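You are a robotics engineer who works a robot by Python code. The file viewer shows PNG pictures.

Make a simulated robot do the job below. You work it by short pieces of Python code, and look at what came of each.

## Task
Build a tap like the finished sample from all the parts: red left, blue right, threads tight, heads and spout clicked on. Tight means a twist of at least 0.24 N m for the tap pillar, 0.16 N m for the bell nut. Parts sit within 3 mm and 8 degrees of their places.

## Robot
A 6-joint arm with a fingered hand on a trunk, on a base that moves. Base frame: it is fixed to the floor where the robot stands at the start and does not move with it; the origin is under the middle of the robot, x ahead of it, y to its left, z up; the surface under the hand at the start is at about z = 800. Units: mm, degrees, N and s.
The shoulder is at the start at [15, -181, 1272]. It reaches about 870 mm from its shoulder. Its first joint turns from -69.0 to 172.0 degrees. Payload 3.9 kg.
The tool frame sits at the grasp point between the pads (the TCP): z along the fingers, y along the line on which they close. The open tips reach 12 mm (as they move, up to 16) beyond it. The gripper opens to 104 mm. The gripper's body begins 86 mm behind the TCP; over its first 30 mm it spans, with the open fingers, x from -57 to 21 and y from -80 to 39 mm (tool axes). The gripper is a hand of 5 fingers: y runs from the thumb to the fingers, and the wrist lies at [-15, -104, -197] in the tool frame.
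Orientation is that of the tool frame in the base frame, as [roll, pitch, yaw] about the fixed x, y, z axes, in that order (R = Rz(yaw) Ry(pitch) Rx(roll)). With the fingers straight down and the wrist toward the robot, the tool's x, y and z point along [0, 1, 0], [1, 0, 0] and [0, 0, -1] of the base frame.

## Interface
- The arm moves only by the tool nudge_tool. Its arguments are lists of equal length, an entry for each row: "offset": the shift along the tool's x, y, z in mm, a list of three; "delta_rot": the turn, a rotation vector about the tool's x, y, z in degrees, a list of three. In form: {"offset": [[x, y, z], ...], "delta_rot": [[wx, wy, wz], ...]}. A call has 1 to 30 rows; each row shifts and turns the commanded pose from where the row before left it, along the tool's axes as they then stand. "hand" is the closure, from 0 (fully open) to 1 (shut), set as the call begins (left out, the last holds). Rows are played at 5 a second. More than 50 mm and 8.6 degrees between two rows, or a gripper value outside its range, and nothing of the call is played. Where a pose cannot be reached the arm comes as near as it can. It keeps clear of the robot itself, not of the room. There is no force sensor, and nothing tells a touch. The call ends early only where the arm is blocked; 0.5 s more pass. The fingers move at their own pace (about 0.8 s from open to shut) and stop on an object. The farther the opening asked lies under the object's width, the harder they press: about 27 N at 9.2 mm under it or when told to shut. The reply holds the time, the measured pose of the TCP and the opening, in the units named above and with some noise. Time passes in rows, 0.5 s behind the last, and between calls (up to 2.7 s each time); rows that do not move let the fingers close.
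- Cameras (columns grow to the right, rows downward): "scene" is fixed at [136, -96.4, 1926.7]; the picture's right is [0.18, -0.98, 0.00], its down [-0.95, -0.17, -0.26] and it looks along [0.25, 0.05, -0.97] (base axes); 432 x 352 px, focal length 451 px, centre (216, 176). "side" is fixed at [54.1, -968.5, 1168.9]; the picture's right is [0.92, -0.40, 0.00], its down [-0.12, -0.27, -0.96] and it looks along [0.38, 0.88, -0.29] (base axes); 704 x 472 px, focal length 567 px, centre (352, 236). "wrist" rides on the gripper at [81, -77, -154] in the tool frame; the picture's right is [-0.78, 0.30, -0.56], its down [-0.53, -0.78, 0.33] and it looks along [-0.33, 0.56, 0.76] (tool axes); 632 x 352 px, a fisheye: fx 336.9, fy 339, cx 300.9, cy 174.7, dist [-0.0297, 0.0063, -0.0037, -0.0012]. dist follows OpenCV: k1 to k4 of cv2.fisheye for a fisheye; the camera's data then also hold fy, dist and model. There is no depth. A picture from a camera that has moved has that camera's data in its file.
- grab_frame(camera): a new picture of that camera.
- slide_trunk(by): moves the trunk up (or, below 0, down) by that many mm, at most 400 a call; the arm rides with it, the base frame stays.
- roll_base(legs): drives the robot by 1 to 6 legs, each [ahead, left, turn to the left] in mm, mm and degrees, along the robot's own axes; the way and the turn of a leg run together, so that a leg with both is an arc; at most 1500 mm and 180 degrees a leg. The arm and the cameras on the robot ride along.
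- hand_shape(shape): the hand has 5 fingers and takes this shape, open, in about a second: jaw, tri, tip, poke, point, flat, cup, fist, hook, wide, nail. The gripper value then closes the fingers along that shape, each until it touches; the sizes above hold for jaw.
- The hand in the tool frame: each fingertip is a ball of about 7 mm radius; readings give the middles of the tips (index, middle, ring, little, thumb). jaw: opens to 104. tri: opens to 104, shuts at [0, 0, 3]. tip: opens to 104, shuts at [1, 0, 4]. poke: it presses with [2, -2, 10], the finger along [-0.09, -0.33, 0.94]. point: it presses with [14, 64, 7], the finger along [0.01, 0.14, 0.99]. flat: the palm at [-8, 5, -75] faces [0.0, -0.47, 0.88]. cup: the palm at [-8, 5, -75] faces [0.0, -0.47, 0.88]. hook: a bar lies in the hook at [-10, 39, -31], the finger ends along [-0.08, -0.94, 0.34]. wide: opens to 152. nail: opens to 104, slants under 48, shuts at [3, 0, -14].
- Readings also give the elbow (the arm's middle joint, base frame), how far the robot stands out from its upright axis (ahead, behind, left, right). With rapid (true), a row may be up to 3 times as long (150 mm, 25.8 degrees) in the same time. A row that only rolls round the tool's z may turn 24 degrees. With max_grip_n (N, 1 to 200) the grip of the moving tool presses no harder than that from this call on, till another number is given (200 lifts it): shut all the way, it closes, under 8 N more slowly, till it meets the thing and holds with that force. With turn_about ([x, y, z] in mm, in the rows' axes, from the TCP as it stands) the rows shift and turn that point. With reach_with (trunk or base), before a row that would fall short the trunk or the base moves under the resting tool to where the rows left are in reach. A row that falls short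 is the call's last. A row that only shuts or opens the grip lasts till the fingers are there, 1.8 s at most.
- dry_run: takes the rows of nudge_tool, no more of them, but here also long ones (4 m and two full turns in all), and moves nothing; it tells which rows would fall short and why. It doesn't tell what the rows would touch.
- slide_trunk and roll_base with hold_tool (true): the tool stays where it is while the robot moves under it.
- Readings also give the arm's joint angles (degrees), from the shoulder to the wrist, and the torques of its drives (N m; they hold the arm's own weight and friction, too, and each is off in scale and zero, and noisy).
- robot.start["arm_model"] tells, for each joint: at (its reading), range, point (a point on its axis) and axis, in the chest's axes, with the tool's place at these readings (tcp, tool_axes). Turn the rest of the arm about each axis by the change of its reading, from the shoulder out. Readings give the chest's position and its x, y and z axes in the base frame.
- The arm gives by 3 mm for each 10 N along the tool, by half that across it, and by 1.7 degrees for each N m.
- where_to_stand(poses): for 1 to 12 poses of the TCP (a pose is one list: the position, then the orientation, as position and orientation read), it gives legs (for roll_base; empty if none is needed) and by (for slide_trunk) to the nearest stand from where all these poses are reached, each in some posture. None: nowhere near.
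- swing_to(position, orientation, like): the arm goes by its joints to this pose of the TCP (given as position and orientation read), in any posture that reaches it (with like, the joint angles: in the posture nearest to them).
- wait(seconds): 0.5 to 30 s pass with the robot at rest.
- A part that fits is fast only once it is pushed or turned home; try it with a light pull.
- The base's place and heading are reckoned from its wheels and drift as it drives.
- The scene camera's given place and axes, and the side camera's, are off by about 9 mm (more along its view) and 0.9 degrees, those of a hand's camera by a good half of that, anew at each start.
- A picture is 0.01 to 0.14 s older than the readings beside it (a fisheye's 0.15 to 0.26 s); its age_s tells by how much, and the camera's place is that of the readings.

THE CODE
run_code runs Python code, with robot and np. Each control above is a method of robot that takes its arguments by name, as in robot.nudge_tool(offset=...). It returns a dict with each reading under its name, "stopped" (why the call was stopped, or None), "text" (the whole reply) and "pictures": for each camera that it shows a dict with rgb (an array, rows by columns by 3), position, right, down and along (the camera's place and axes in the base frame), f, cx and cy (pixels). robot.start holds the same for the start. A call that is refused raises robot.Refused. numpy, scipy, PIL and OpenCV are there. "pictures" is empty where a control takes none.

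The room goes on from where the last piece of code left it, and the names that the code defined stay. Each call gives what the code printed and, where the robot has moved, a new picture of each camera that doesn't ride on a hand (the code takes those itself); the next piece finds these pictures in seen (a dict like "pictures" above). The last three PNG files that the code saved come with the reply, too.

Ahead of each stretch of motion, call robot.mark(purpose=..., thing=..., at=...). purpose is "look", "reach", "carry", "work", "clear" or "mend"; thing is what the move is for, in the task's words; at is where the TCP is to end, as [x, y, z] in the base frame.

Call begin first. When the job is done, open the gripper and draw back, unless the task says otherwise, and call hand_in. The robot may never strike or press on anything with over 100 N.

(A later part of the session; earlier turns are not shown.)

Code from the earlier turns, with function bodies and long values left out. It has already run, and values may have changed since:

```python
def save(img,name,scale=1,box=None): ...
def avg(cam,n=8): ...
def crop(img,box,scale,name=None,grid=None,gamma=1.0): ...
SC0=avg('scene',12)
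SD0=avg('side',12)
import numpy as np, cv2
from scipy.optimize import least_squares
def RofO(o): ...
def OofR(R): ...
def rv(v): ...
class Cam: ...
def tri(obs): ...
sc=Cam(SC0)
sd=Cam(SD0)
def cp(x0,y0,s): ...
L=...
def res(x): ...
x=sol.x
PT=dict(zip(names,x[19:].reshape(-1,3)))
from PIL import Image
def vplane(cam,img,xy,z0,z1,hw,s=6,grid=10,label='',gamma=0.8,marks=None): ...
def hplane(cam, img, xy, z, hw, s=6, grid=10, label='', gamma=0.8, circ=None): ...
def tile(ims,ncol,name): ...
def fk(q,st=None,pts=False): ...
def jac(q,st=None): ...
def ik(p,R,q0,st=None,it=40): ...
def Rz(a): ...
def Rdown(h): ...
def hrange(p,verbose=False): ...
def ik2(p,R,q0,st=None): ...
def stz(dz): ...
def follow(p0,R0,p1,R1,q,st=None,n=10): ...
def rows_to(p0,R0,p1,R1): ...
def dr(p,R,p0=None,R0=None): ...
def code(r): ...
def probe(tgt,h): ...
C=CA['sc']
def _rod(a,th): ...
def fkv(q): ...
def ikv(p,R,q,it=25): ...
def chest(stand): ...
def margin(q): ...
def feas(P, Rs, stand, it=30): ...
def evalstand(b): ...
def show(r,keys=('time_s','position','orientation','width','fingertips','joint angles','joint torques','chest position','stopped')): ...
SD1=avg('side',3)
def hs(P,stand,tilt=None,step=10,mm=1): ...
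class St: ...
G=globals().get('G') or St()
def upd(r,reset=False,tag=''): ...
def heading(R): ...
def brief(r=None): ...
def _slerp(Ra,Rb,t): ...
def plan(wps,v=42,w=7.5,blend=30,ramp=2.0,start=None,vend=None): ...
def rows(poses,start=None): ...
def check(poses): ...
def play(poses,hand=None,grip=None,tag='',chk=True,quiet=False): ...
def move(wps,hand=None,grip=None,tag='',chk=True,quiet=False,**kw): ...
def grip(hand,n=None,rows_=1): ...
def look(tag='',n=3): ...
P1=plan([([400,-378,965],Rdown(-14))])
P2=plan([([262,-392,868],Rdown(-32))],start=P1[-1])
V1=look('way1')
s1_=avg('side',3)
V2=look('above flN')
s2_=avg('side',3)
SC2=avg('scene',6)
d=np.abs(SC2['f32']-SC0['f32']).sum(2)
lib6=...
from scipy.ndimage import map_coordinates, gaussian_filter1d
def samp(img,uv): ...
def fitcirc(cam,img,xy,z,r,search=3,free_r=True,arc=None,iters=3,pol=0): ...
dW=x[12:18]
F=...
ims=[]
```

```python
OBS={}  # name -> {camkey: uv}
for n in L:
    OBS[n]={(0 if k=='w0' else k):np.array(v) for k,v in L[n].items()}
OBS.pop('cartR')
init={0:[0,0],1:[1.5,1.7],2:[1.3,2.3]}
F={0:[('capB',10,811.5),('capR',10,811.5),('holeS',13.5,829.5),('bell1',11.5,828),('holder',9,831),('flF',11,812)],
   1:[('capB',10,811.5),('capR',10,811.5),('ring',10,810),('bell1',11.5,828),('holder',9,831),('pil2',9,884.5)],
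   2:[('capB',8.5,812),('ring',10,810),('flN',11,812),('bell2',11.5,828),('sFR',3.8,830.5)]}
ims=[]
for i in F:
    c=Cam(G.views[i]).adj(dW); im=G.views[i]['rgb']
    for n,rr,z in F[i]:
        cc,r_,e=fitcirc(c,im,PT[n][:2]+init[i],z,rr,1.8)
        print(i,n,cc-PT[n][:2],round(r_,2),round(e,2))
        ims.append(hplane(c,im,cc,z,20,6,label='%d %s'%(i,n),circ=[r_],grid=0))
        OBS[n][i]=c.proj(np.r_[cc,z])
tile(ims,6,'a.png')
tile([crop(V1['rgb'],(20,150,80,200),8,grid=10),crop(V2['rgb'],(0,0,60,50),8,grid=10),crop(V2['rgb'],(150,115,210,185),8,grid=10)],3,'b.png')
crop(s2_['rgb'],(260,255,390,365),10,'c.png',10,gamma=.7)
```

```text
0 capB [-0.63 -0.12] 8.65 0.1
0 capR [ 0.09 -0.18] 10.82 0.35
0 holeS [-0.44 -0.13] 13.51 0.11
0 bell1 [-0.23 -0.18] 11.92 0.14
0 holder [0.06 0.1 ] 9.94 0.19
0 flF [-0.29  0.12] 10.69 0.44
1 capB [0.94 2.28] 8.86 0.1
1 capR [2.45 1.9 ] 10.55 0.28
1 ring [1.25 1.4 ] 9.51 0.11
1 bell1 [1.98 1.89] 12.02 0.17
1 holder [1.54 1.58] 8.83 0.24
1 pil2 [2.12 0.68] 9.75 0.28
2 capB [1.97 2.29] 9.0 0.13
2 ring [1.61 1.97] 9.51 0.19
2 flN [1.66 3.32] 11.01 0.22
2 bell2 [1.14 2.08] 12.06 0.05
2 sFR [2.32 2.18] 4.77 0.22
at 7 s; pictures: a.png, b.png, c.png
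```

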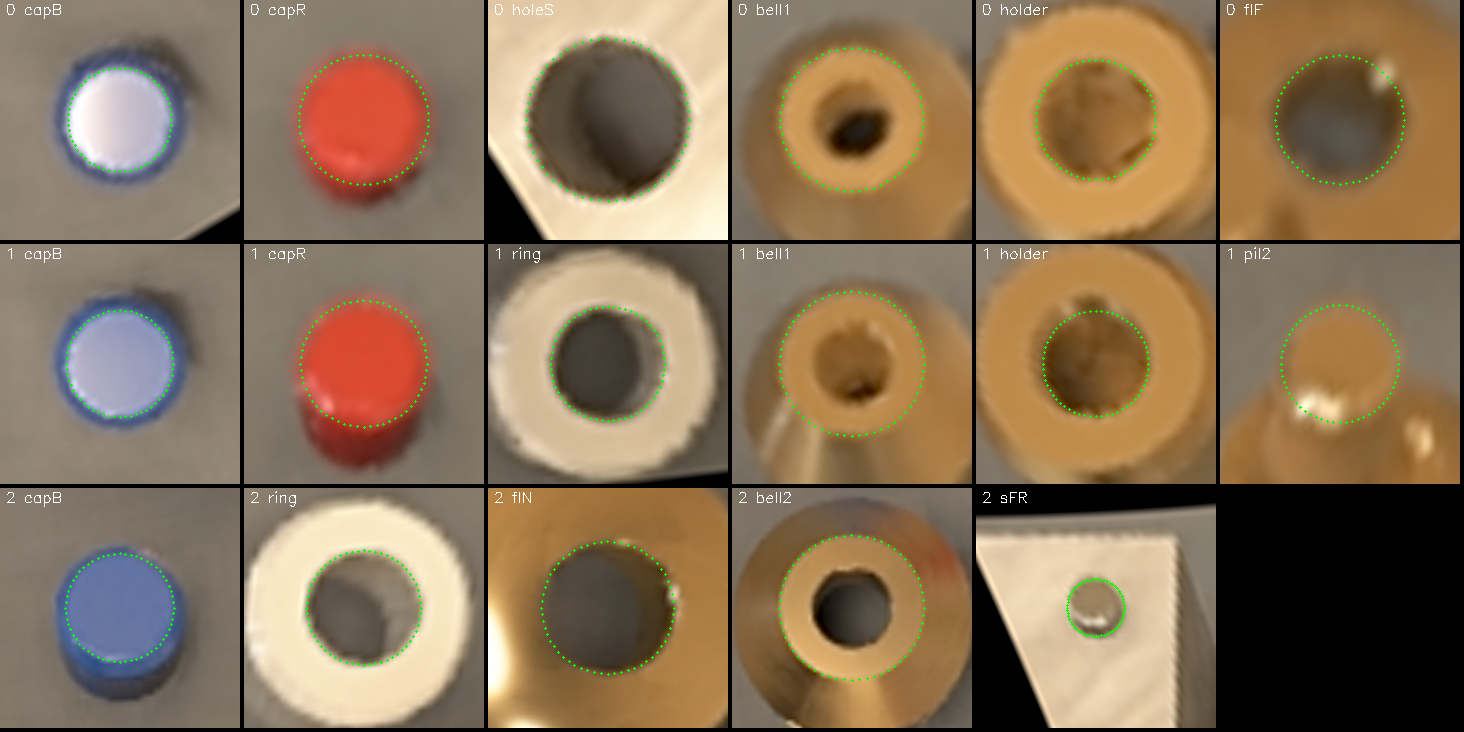

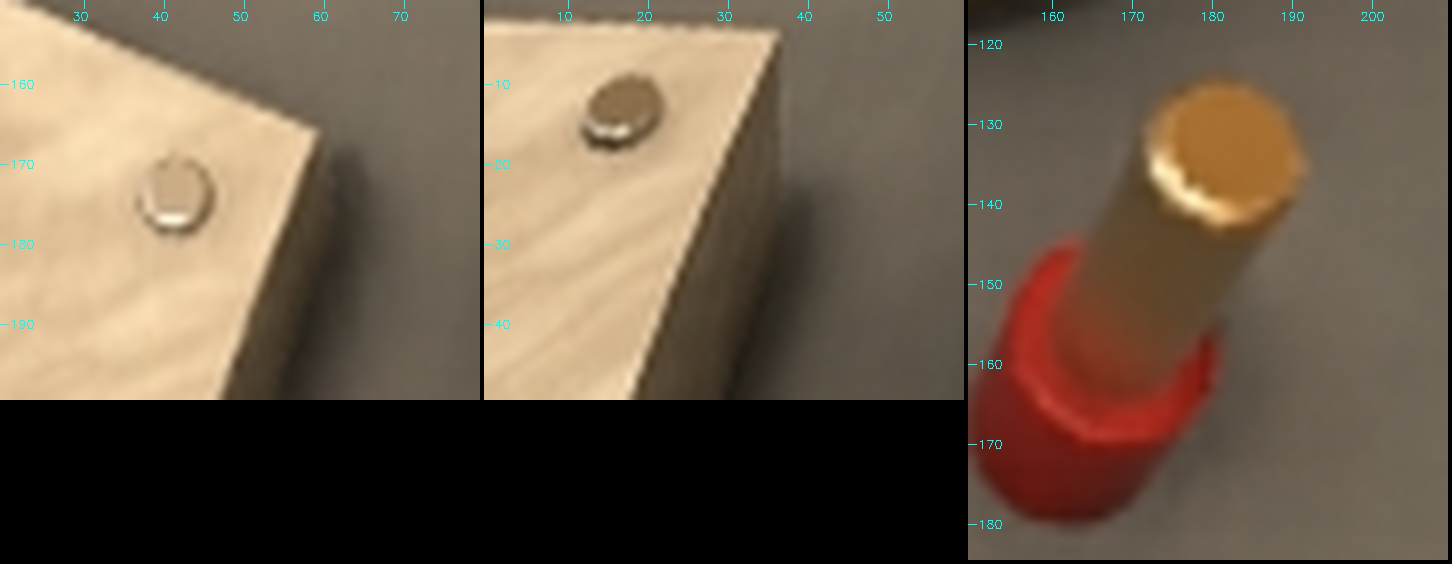

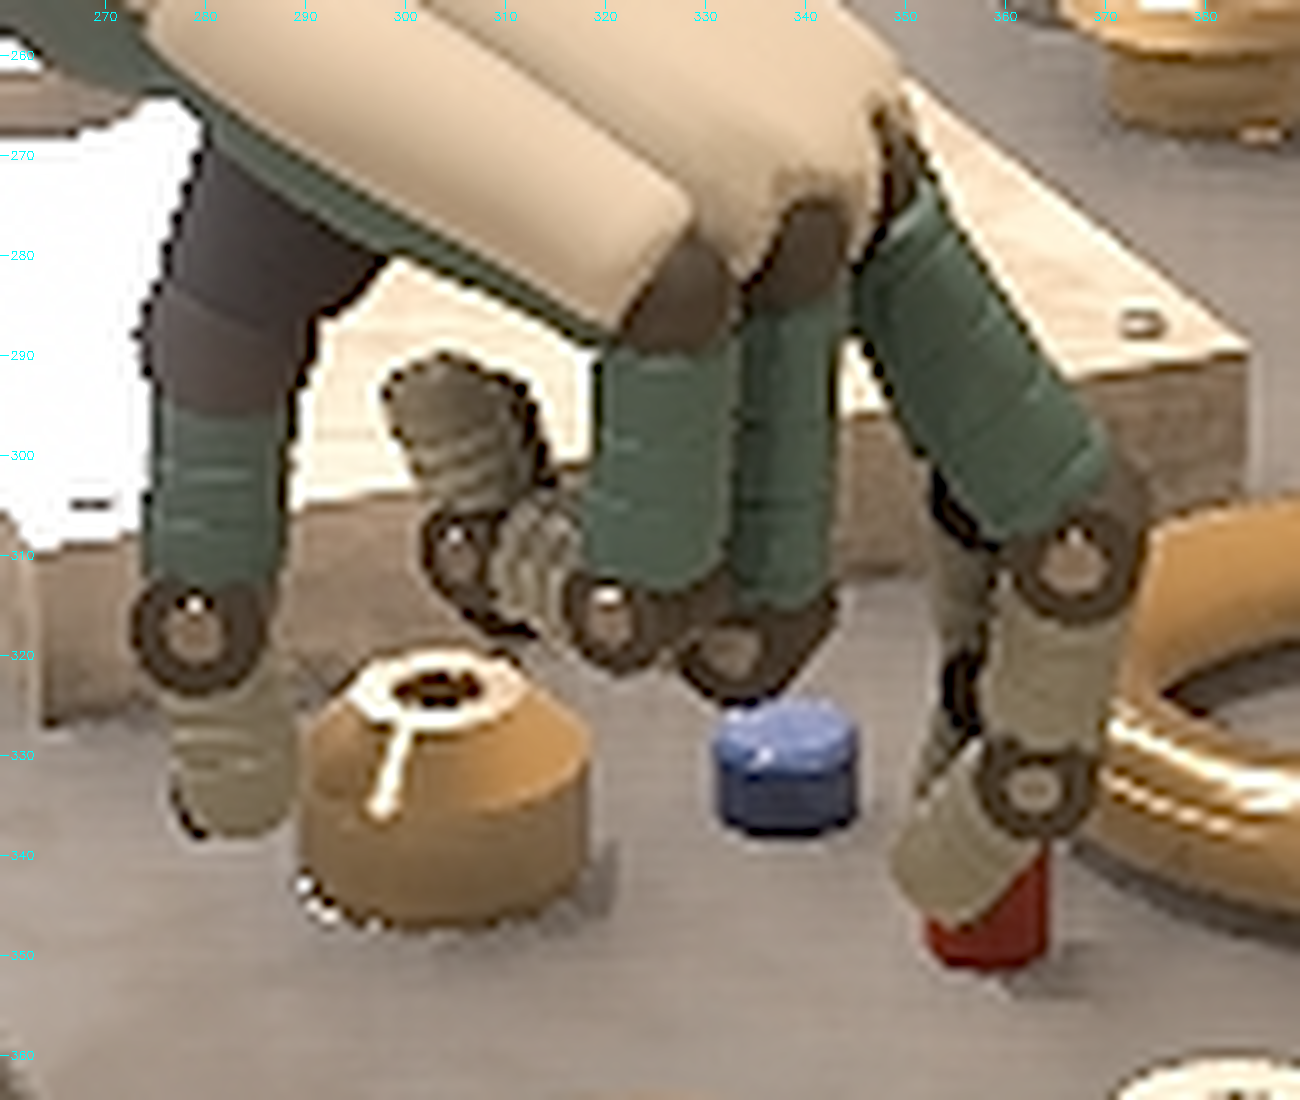

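```python
OBS['cFR'][1]=np.array(cp(20,150,8)(320,131)); OBS['cFR'][2]=np.array(cp(0,0,8)(781-484,33)); OBS['sFR'][1]=np.array(cp(20,150,8)(175,194))
OBS['cartR']={2:np.array(cp(150,115,8)(1226-968,153))}
def ballpts(cam,c,r):
    d=c-cam.pos; D=np.linalg.norm(d); d/=D; u=np.cross(d,[0.3,0.2,1]); u/=np.linalg.norm(u); v=np.cross(d,u); a=np.radians(np.arange(0,360,12))
    return cam.proj(c+r*(np.cos(a)[:,None]*u+np.sin(a)[:,None]*v))
def overlay(img,box,s,pts,gamma=0.8,grid=10,cols=None):
    a=crop(img,box,s,grid=grid,gamma=gamma)
    for k,pp in enumerate(pts):
        for u,v in np.reshape(pp,(-1,2)): cv2.circle(a,(int(round((u-box[0]+.5)*s-.5)),int(round((v-box[1]+.5)*s-.5))),1,(0,255,0) if cols is None else cols[k],-1)
    return a
def tips(r): return np.array(r['position'])+np.array(r['fingertips'])@RofO(r['orientation']).T
plane=['cNL','cFL','cFR','cNR','dotR','dotB','holeW','holeS']
def BA(extra=None,verbose=True):
    names=[n for n in OBS if len(OBS[n])>1]; vs=sorted({k for n in names for k in OBS[n] if not isinstance(k,str)})
    base={'sc':sc,'sd':sd}|{k:Cam(G.views[k]) for k in vs}
    P0=np.array([PT[n] for n in names]); nv=len(vs); o=19+6*nv
    def cams(x):
        cs={'sc':sc.adj(x[:6]),'sd':sd.adj(x[6:12])}
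        for i,k in enumerate(vs): cs[k]=base[k].adj(x[12:18]).adj(x[19+6*i:25+6*i])
        return cs
    def res(x):
        cs=cams(x); P=x[o:].reshape(-1,3); r=[]
        for i,n in enumerate(names):
            for k,v in OBS[n].items(): r+=list((cs[k].proj(P[i])-v)/0.3)
            if n in plane: r.append((P[i,2]-x[18])/0.1)
        r+=list(x[:18]/np.r_[4,4,7,.5,.5,.5,4,4,7,.5,.5,.5,2.5,2.5,4,.3,.3,.3])
        r+=list(x[19:o]/np.tile([.25,.25,.25,.06,.06,.06],nv))
        if extra: r+=list(extra(cs,x))
        return np.array(r)
    s=least_squares(res,np.r_[np.zeros(18),829,np.zeros(6*nv),P0.ravel()],loss='soft_l1'); x=s.x
    cs=cams(x); PT.update(dict(zip(names,x[o:].reshape(-1,3))))
    if verbose:
        print(x[:18].reshape(3,6),x[18]); print(x[19:o].reshape(-1,6))
        for n in names:
            e={k:np.round(cs[k].proj(PT[n])-v,1).tolist() for k,v in OBS[n].items()}
            if max(np.abs(v).max() for v in e.values())>0.6: print(n,PT[n],e)
    return x,cs
xb,CS=BA()
for n in ['flN','ring','capB','studL','studR','bell2']: print(n,PT[n])
T=tips(V2['r'])
tile([overlay(V2['rgb'],(245,140,355,340),5,[ballpts(CS[2],T[i],7) for i in (0,1,4)]),overlay(s2_['rgb'],(265,280,385,360),8,[ballpts(CS['sd'],T[i],7) for i in range(5)])],2,'a.png')
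```

```text
[[  0.41   0.99   3.53   0.     0.06   0.07]
 [  1.03  -2.09 -10.17   0.08   0.01  -0.12]
 [  0.47  -0.55   5.2   -0.03   0.25  -0.  ]] 827.6252511232323
[[-0.04 -0.19 -0.04  0.02 -0.    0.09]
 [ 0.06  0.3   0.12 -0.04  0.03 -0.07]
 [-0.02 -0.05 -0.06  0.02 -0.01 -0.  ]]
head1 [ 624.52 -142.15  831.59] {'sd': [0.4, -0.1], 'sc': [0.1, -0.8], 0: [-0.7, 0.3]}
head2 [ 586.37 -362.    831.12] {'sd': [-0.8, 0.1], 'sc': [0.0, -0.3], 0: [0.2, -0.1]}
flN [ 265.38 -391.45  810.3 ]
ring [ 342.98 -407.83  808.36]
capB [ 331.69 -283.55  810.38]
studL [385.02  49.24 854.97]
studR [ 384.1  -101.08  855.46]
bell2 [ 279.66 -281.4   825.64]
at 7 s; pictures: a.png
```

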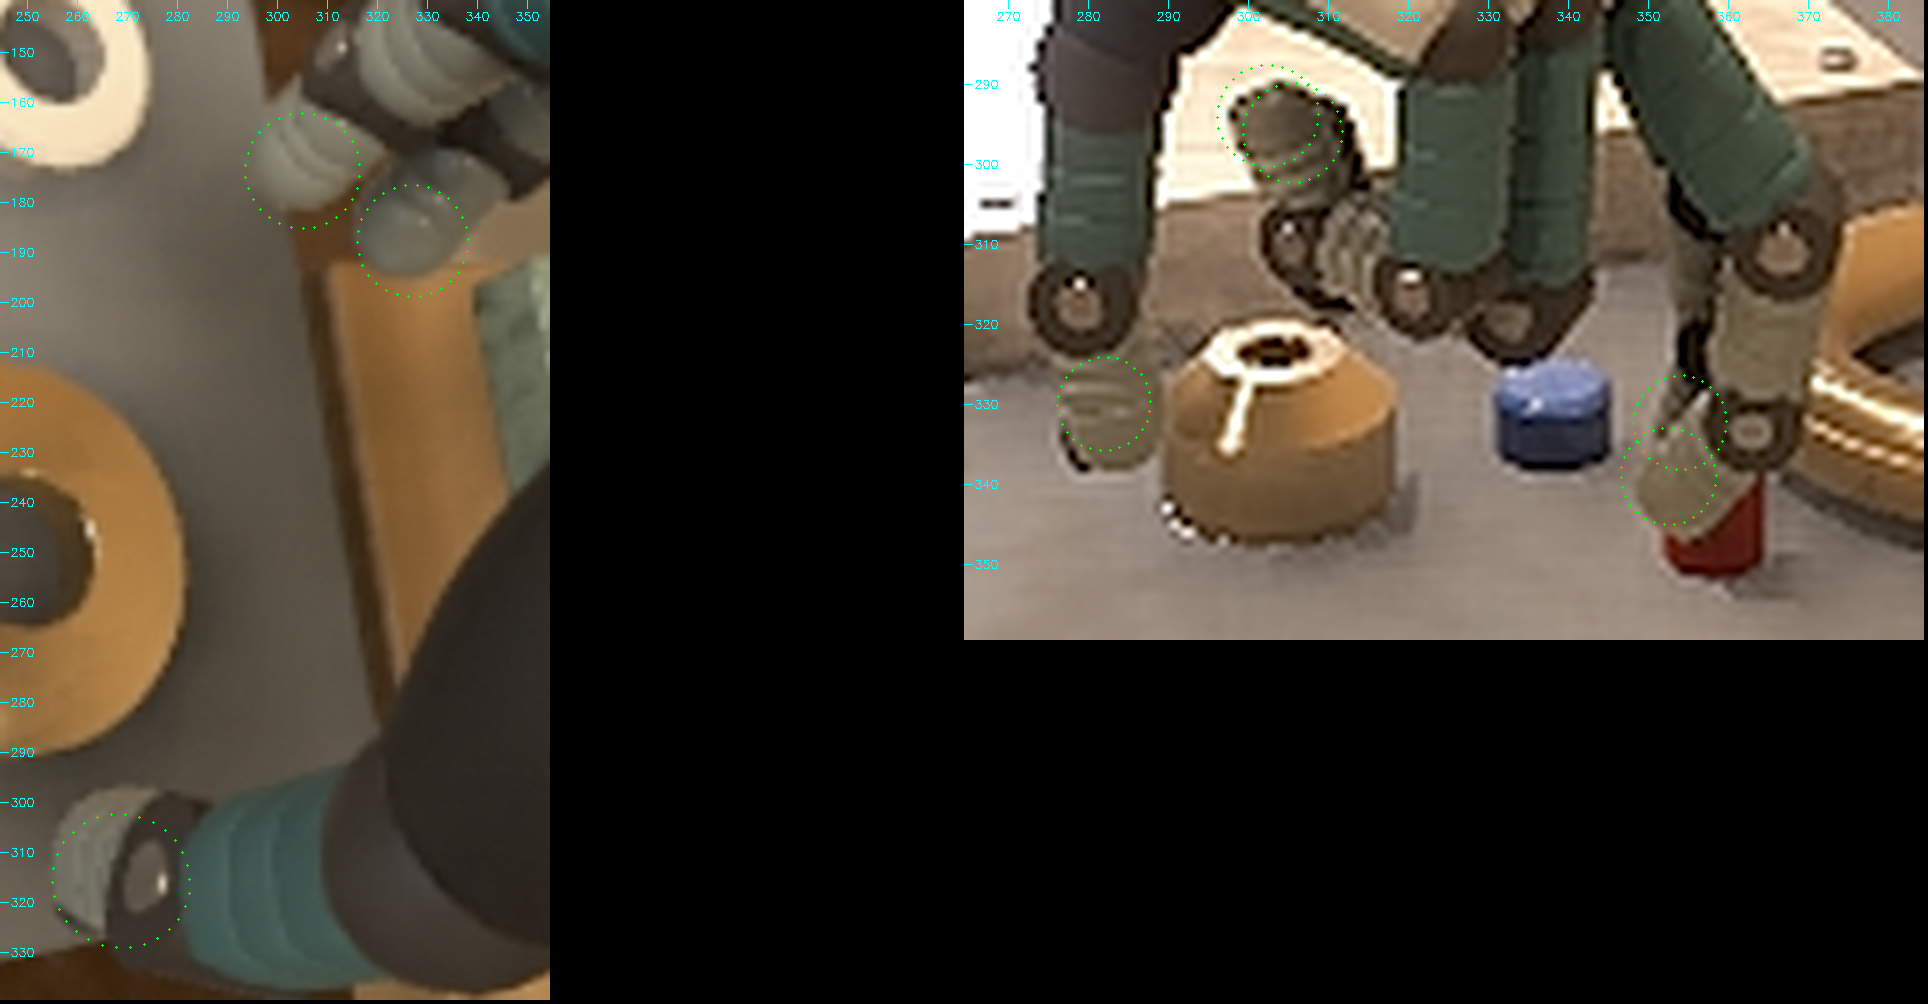

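```python
TIPOBS=[(2,V2['r'],0,(304.3,171.5)),(2,V2['r'],1,(325.3,185)),(2,V2['r'],4,(268,310)),('sd',V2['r'],4,(282.8,332.5)),('sd',V2['r'],1,(354.7,341)),
 ('sd',G.log[0],4,(415.3,159.6)),('sd',G.log[0],1,(499.3,157))]
def ex(cs,x):
    r=[]
    for k,rr,i,uv in TIPOBS: r+=list((cs[k].proj(tips(rr)[i])-uv)/(0.5 if k=='sd' else 0.9))
    return r
xb,CS=BA(ex)
for n in ['flN','ring','capB','studL','studR','bell2','holeW','holeS']: print(n,PT[n])
print(np.round(ex(CS,xb),1))
T1=tips(V1['r']); T0=tips(G.log[0]); u=CS['sd'].proj(T1.mean(0)).astype(int)
tile([overlay(V2['rgb'],(245,140,355,340),4,[ballpts(CS[2],T[i],6.5) for i in (0,1,4)]),overlay(s2_['rgb'],(265,280,385,360),6,[ballpts(CS['sd'],T[i],6.5) for i in range(5)]),
 overlay(s1_['rgb'],(u[0]-60,u[1]-30,u[0]+60,u[1]+40),6,[ballpts(CS['sd'],T1[i],6.5) for i in range(5)]),overlay(SD1['rgb'],(400,100,520,175),6,[ballpts(CS['sd'],T0[i],6.5) for i in range(5)])],2,'a.png')
```

```text
[[ 0.7   0.78  3.17 -0.05  0.03  0.21]
 [-2.12 -3.52 -8.75  0.13  0.1  -0.02]
 [ 1.24  0.58  2.96 -0.08  0.18  0.15]] 830.4644778012574
[[-0.13 -0.21 -0.01  0.02 -0.03  0.07]
 [ 0.06  0.36  0.12 -0.05  0.02 -0.08]
 [ 0.07 -0.04 -0.09  0.02  0.01  0.01]]
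head1 [ 622.09 -142.35  834.14] {'sd': [0.4, -0.1], 'sc': [0.1, -0.8], 0: [-0.7, 0.3]}
head2 [ 583.48 -361.63  833.5 ] {'sd': [-0.8, 0.1], 'sc': [0.1, -0.3], 0: [0.2, -0.1]}
flN [ 263.35 -390.12  812.81]
ring [ 340.67 -406.7   810.81]
capB [ 329.64 -282.83  813.08]
studL [383.65  49.06 857.83]
studR [ 382.43 -100.9   858.15]
bell2 [ 277.79 -280.58  828.32]
holeW [288.09 -25.24 830.46]
holeS [ 382.22 -174.22  830.47]
[-0.5  0.   0.5  0.5  0.   2.   2.  -1.  -0.2 -0.1  1.7  1.2 -0.6 -0.2]
at 7 s; pictures: a.png
```

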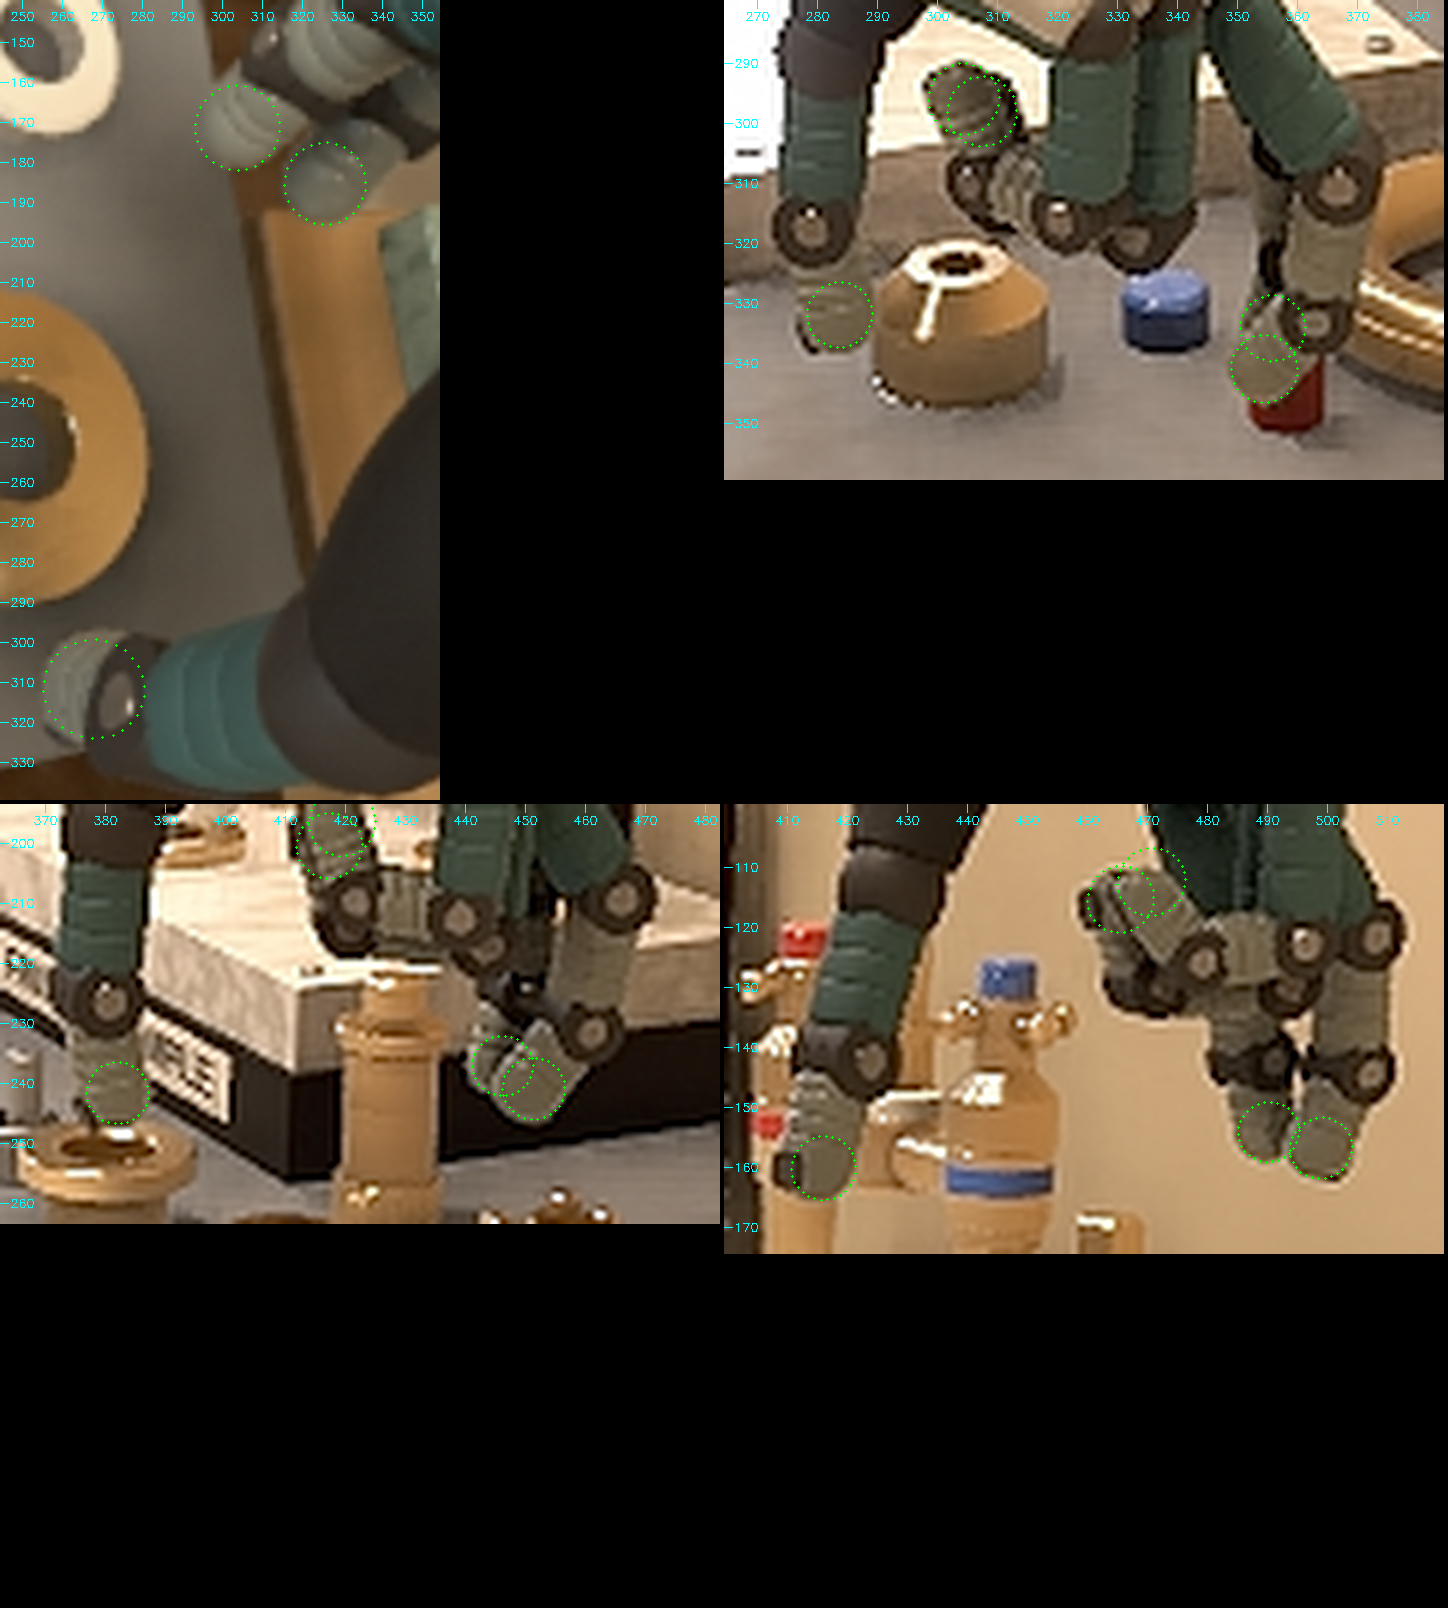

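```python
dW=xb[12:18].copy(); SD=CS['sd']; SCN=CS['sc']
def wc(v=None): return Cam(v or G.v).adj(dW)
move([([264.2,-389.8,810.3],Rdown(-32))],v=22)
V=look('at flN'); print(G.r['fingertips'])
c=wc(); print(fitcirc(c,V['rgb'],PT['flN'],812.5,11,2))
sdv=avg('side',3)
tile([crop(V['rgb'],(200,130,400,352),4),crop(sdv['rgb'],(260,320,390,410),7,gamma=.7)],2,'a.png')
```

```text
t 8.3 p [265.0, -387.9, 812.8] h -31.6 z-ax [0.004, -0.003, -1.0] w 72.6 | p-cmd [0.8 1.9 2.5] rot [-0.16 -0.25  0.4 ] |  
[[8.7, 43.2, 3.8], [-9.0, 44.0, 3.7], [-25.4, -7.1, -54.8], [-36.4, -7.9, -61.9], [0.8, -44.0, 2.6]]
(array([ 263.79, -387.69]), np.float64(10.879547478032773), np.float64(0.14277962254983526))
at 8 s; pictures: scene, side, a.png
```

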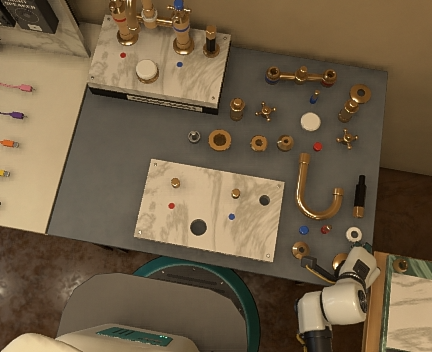

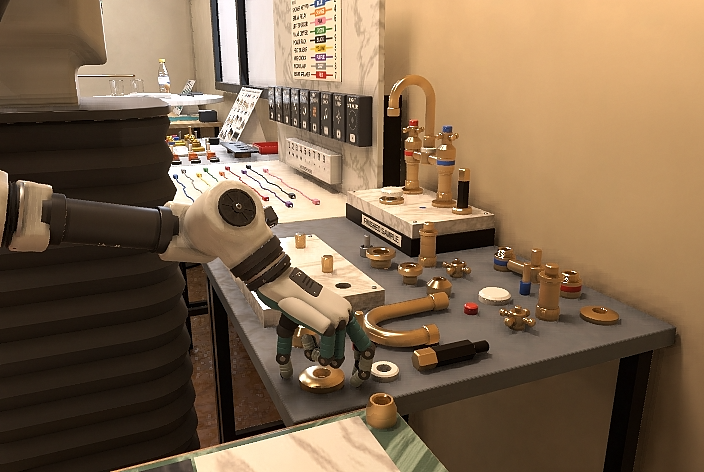

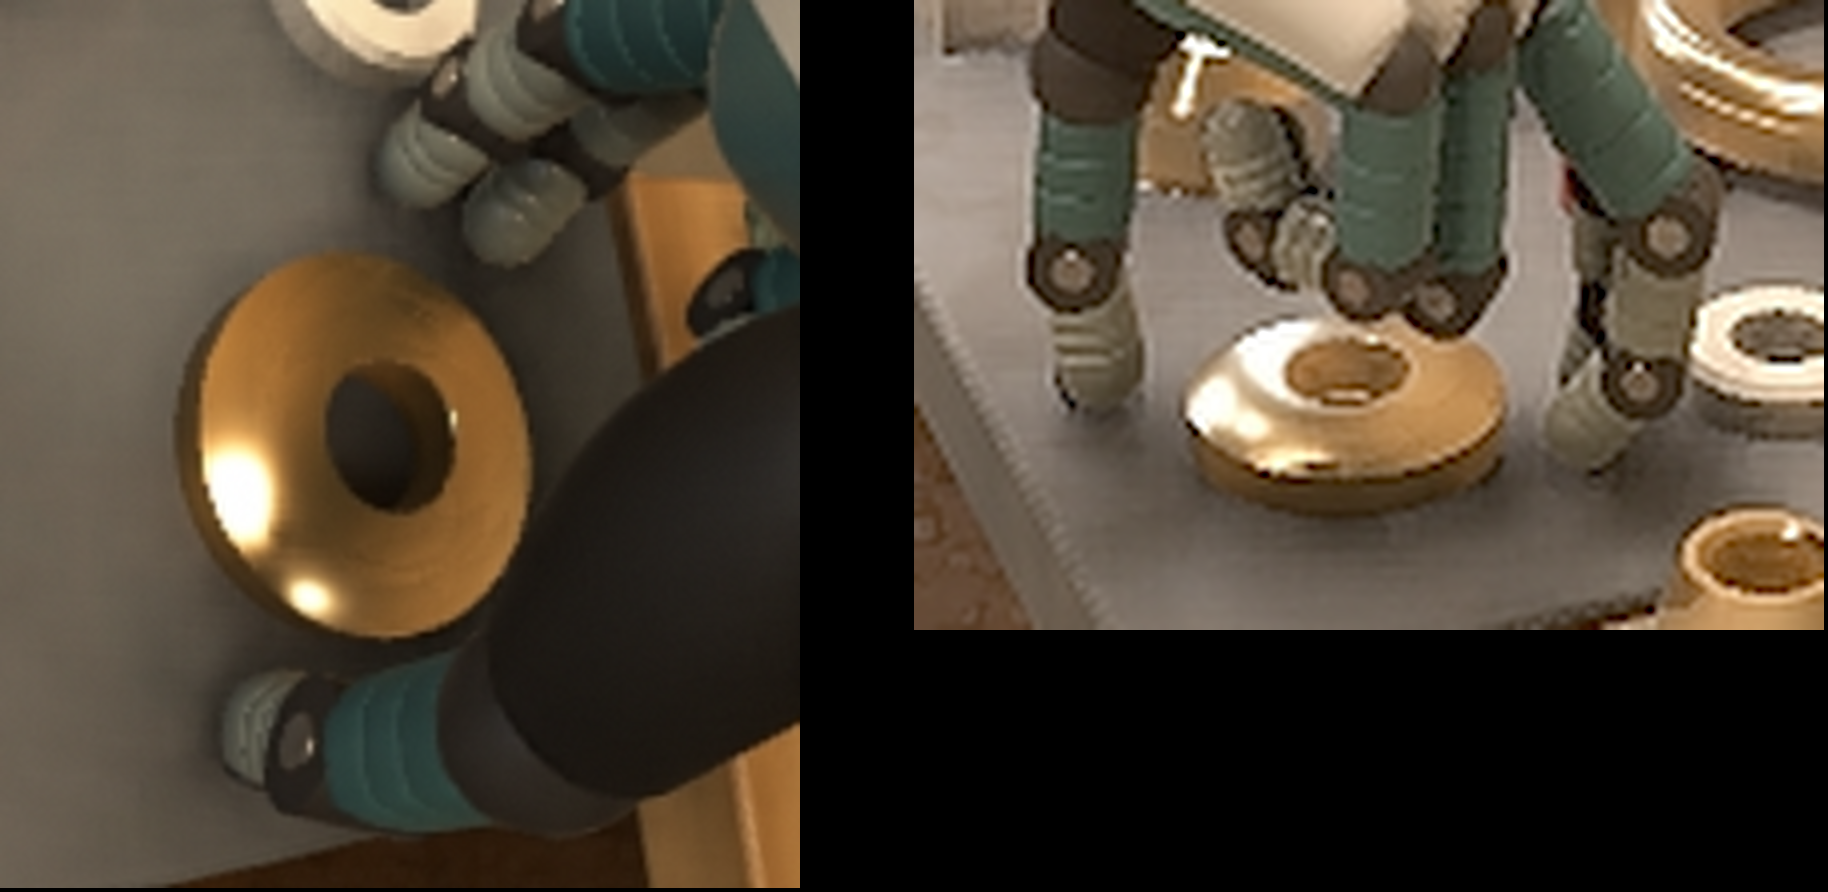

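```python
print(V['position'],V['age_s'])
for i in range(3):
    g=robot.grab_frame(camera='wrist'); p=g['pictures']['wrist']
    print(p['position'],p['along'],p['age_s'],g['text'], fitcirc(wc(p),p['rgb'],PT['flN'],812.5,11,3))
o=robot.dry_run(offset=[[0,0,0]],delta_rot=[[0,0,0]]); print(o['text'])
print(tips(G.r))
```

```text
[ 241.2 -277.4  967.2] 0.179
[ 241.2 -277.4  967.2] [ 0.3  -0.58 -0.76] 0.179 taken (array([ 263.75, -387.67]), np.float64(10.864020562597318), np.float64(0.13315924366294796))
[ 241.2 -277.4  967.2] [ 0.3  -0.58 -0.76] 0.179 taken (array([ 263.76, -387.68]), np.float64(10.87836036455709), np.float64(0.1290923180039869))
[ 241.2 -277.4  967.2] [ 0.3  -0.58 -0.76] 0.179 taken (array([ 263.78, -387.69]), np.float64(10.885632439391712), np.float64(0.13115222774725546))
every row is in reach
fingertips at the last pose, as now bent (base frame): [[306.0, -404.0, 808.0], [297.0, -420.0, 808.0], [245.0, -406.0, 867.0], [239.0, -415.0, 874.0], [227.0, -366.0, 809.0]]
[[ 306.37 -403.14  809.23]
 [ 297.78 -418.63  809.33]
 [ 245.4  -405.66  867.56]
 [ 238.92 -414.59  874.66]
 [ 227.96 -364.17  809.97]]
at 8 s; pictures: scene, side
```

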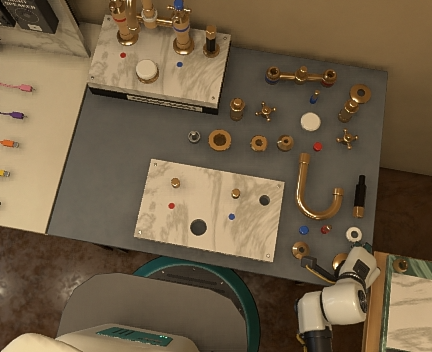

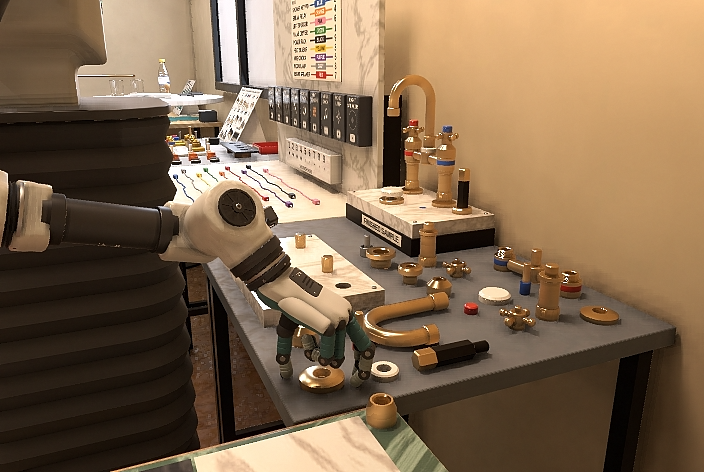

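```python
def rest(t=0.5,quiet=False):
    r=robot.wait(seconds=t); upd(r,tag='wait')
    if not quiet: brief()
    return r
rest()
V3=look('at flN settled'); c=wc(); print(V3['position'],V3['age_s'],fitcirc(c,V3['rgb'],PT['flN'],812.5,11,3))
R=G.R; print(R.T@(Cam(V3).pos-G.p))
print(tips(G.r)[[0,1,4]]); print(G.r['joint torques'])
s3_=avg('side',3)
T=tips(G.r)
tile([overlay(V3['rgb'],(200,130,400,352),4,[ballpts(c,T[i],6.5) for i in (0,1,4)]),overlay(s3_['rgb'],(260,320,390,410),7,[ballpts(SD,T[i],6.5) for i in (0,1,4)])],2,'a.png')
```

```text
t 8.8 p [264.9, -387.9, 812.9] h -31.7 z-ax [0.007, -0.002, -1.0] w 72.6 | p-cmd [0.7 1.9 2.6] rot [-0.13 -0.39  0.3 ] |  
[ 241.2 -277.5  967.4] 0.187 (array([ 263.95, -389.22]), np.float64(10.956049559842997), np.float64(0.14684090770566505))
[  81.75  -77.1  -154.9 ]
[[ 306.25 -403.21  809.42]
 [ 297.63 -418.69  809.49]
 [ 227.9  -364.1   809.99]]
[0.34, 6.55, 0.01, 7.52, -1.2, 0.38, 0.13]
at 9 s; pictures: scene, side, a.png
```

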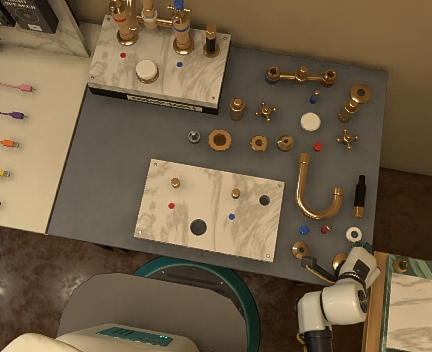

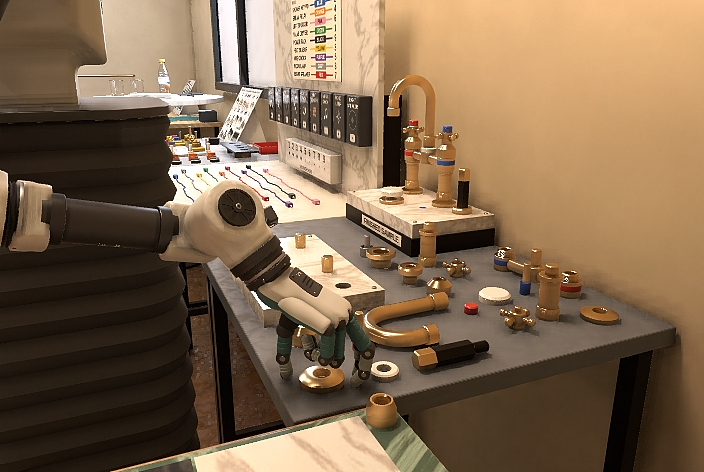

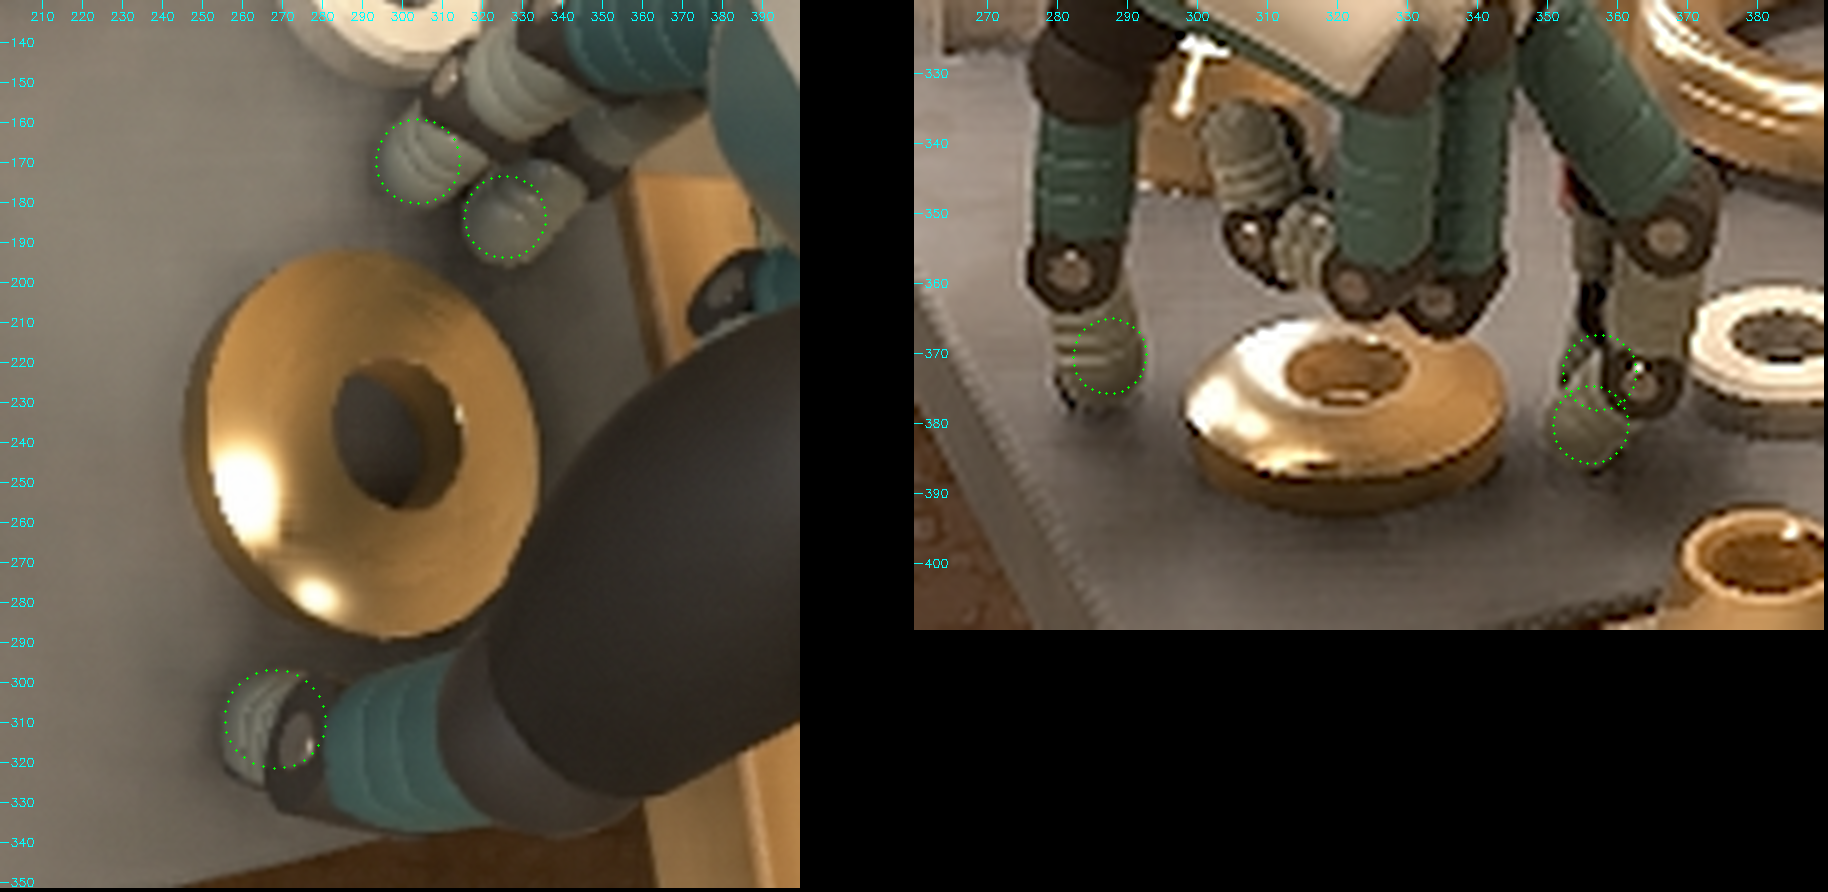

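```python
G.sides.append((G.log[-1],s3_))
play([(G.pc+[-0.6,-1.2,0.5],G.Rc)]+[(G.pc+[-0.6,-1.2,0.5],G.Rc)]*5,hand=0.62,grip=12,chk=False)
print(G.r['fingertips'],G.r['joint torques'])
V=look('grip flN'); c=wc(); print(fitcirc(c,V['rgb'],PT['flN'],812.5,11,3))
sdv=avg('side',3); T=tips(G.r)
tile([overlay(V['rgb'],(200,130,400,352),4,[ballpts(c,T[i],6.5) for i in (0,1,4)]),overlay(sdv['rgb'],(260,320,390,410),7,[ballpts(SD,T[i],6.5) for i in (0,1,4)])],2,'a.png')
```

```text
t 10.4 p [265.7, -388.7, 816.9] h -32.0 z-ax [0.004, -0.003, -1.0] w 41.2 | p-cmd [2.1 2.3 6.1] rot [-0.16 -0.25  0.  ] |  
[[8.9, 24.7, 3.1], [-9.7, 27.7, 2.9], [-25.0, -6.5, -62.7], [-36.0, -7.0, -69.4], [0.3, -25.7, 1.8]] [-0.86, 4.92, 0.14, 4.42, -0.55, -0.35, -0.03]
(array([ 264.25, -390.34]), np.float64(10.949102313671995), np.float64(0.13486827951937036))
at 10 s; pictures: scene, side, a.png
```

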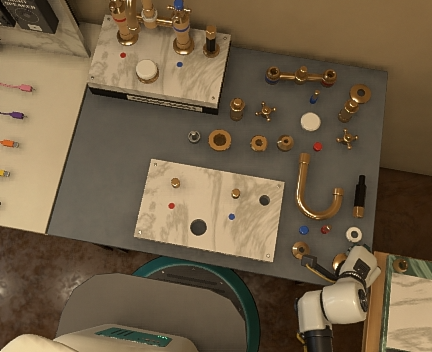

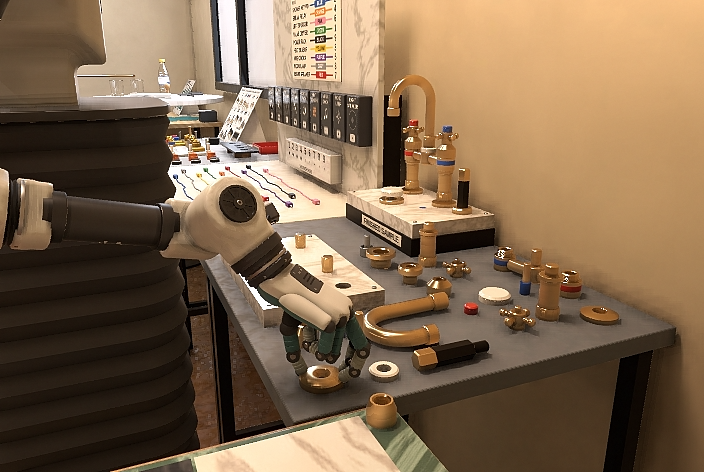

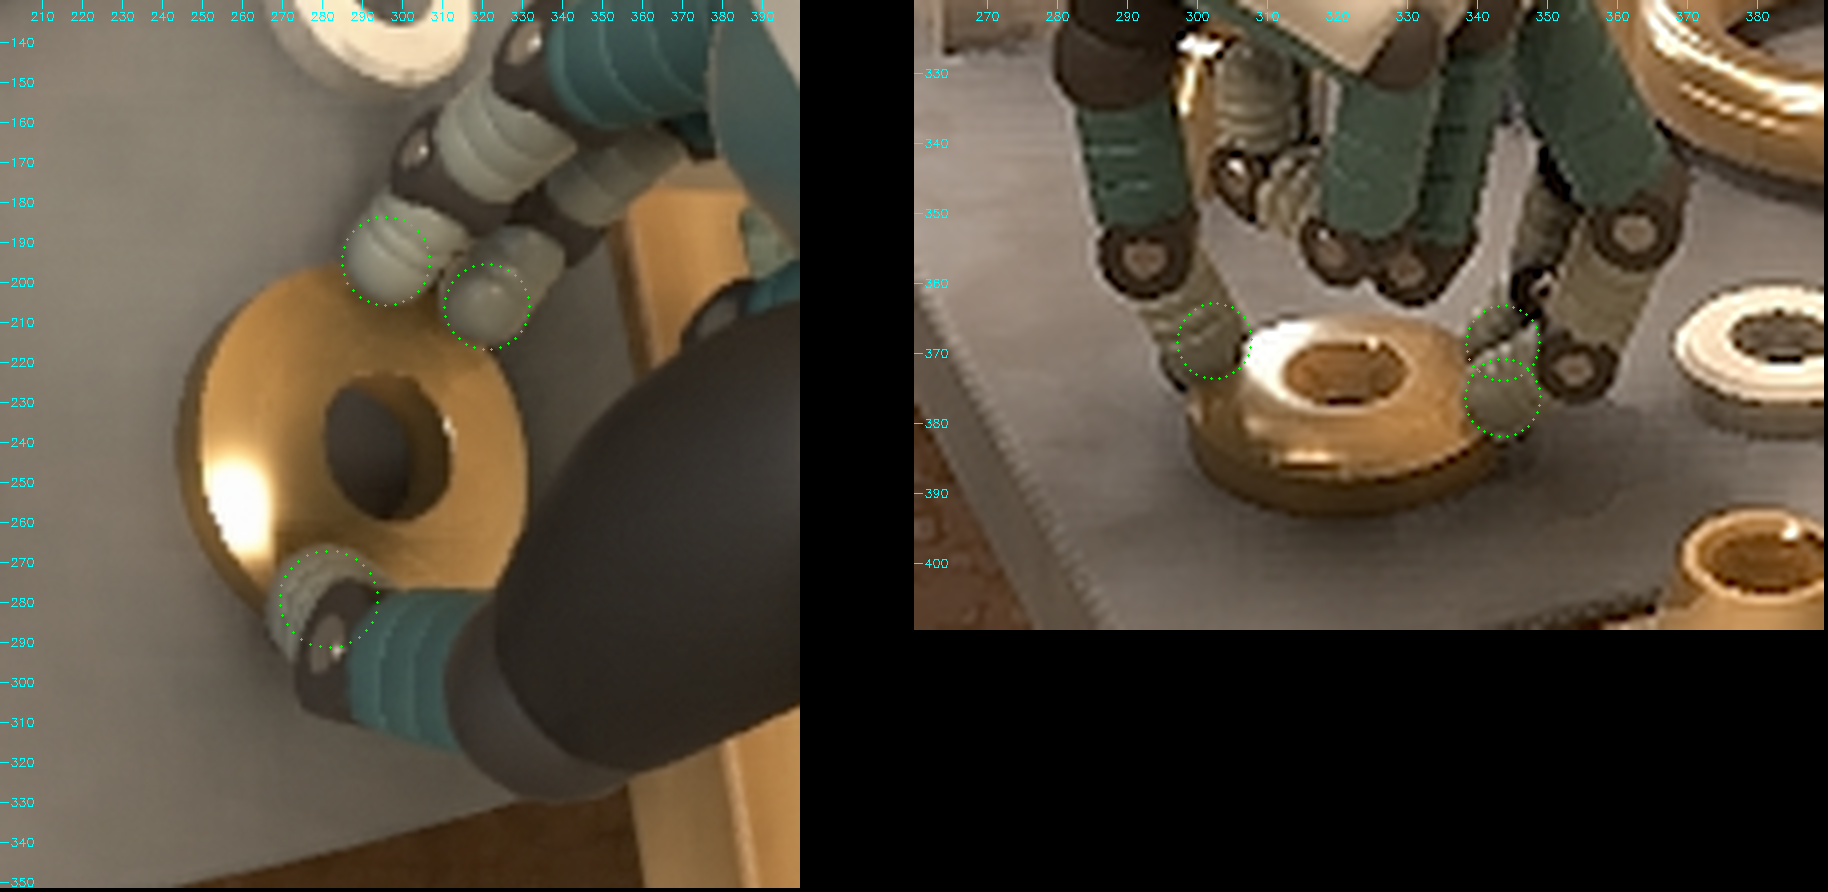

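```python
robot.mark(purpose='mend',thing='flange',at=[264,-390,810])
p=G.pc.copy()
play([(p,G.Rc)]*2+[(p+[0,0,-1.5],G.Rc),(p+[0,-0.3,-3.5],G.Rc)]+[(p+[0,-0.3,-3.5],G.Rc)]*2,hand=0.36,chk=False)
print(G.r['fingertips'],G.r['joint torques'])
V=look('low flN'); c=wc(); print(fitcirc(c,V['rgb'],PT['flN'],812.5,11,3))
sdv=avg('side',3); T=tips(G.r); print(T[[0,1,4]])
tile([overlay(V['rgb'],(200,130,400,352),4,[ballpts(c,T[i],6.5) for i in (0,1,4)]),overlay(sdv['rgb'],(260,320,390,410),7,[ballpts(SD,T[i],6.5) for i in (0,1,4)])],2,'a.png')
```

```text
t 12.5 p [264.5, -389.8, 812.1] h -32.1 z-ax [0.004, -0.007, -1.0] w 67.0 | p-cmd [0.9 1.5 4.8] rot [-0.38 -0.23 -0.1 ] |  
[[9.6, 40.3, 3.8], [-8.7, 39.9, 4.1], [-25.4, -6.7, -56.0], [-37.4, -8.5, -61.8], [0.0, -41.1, 3.1]] [-0.6, 5.85, 0.15, 5.98, -0.71, 0.17, 0.12]
(array([ 263.88, -391.6 ]), np.float64(11.057413263298319), np.float64(0.12191517650233868))
[[ 303.76 -403.11  808.55]
 [ 293.69 -418.4   808.31]
 [ 229.7  -367.98  808.71]]
at 13 s; pictures: scene, side, a.png
```

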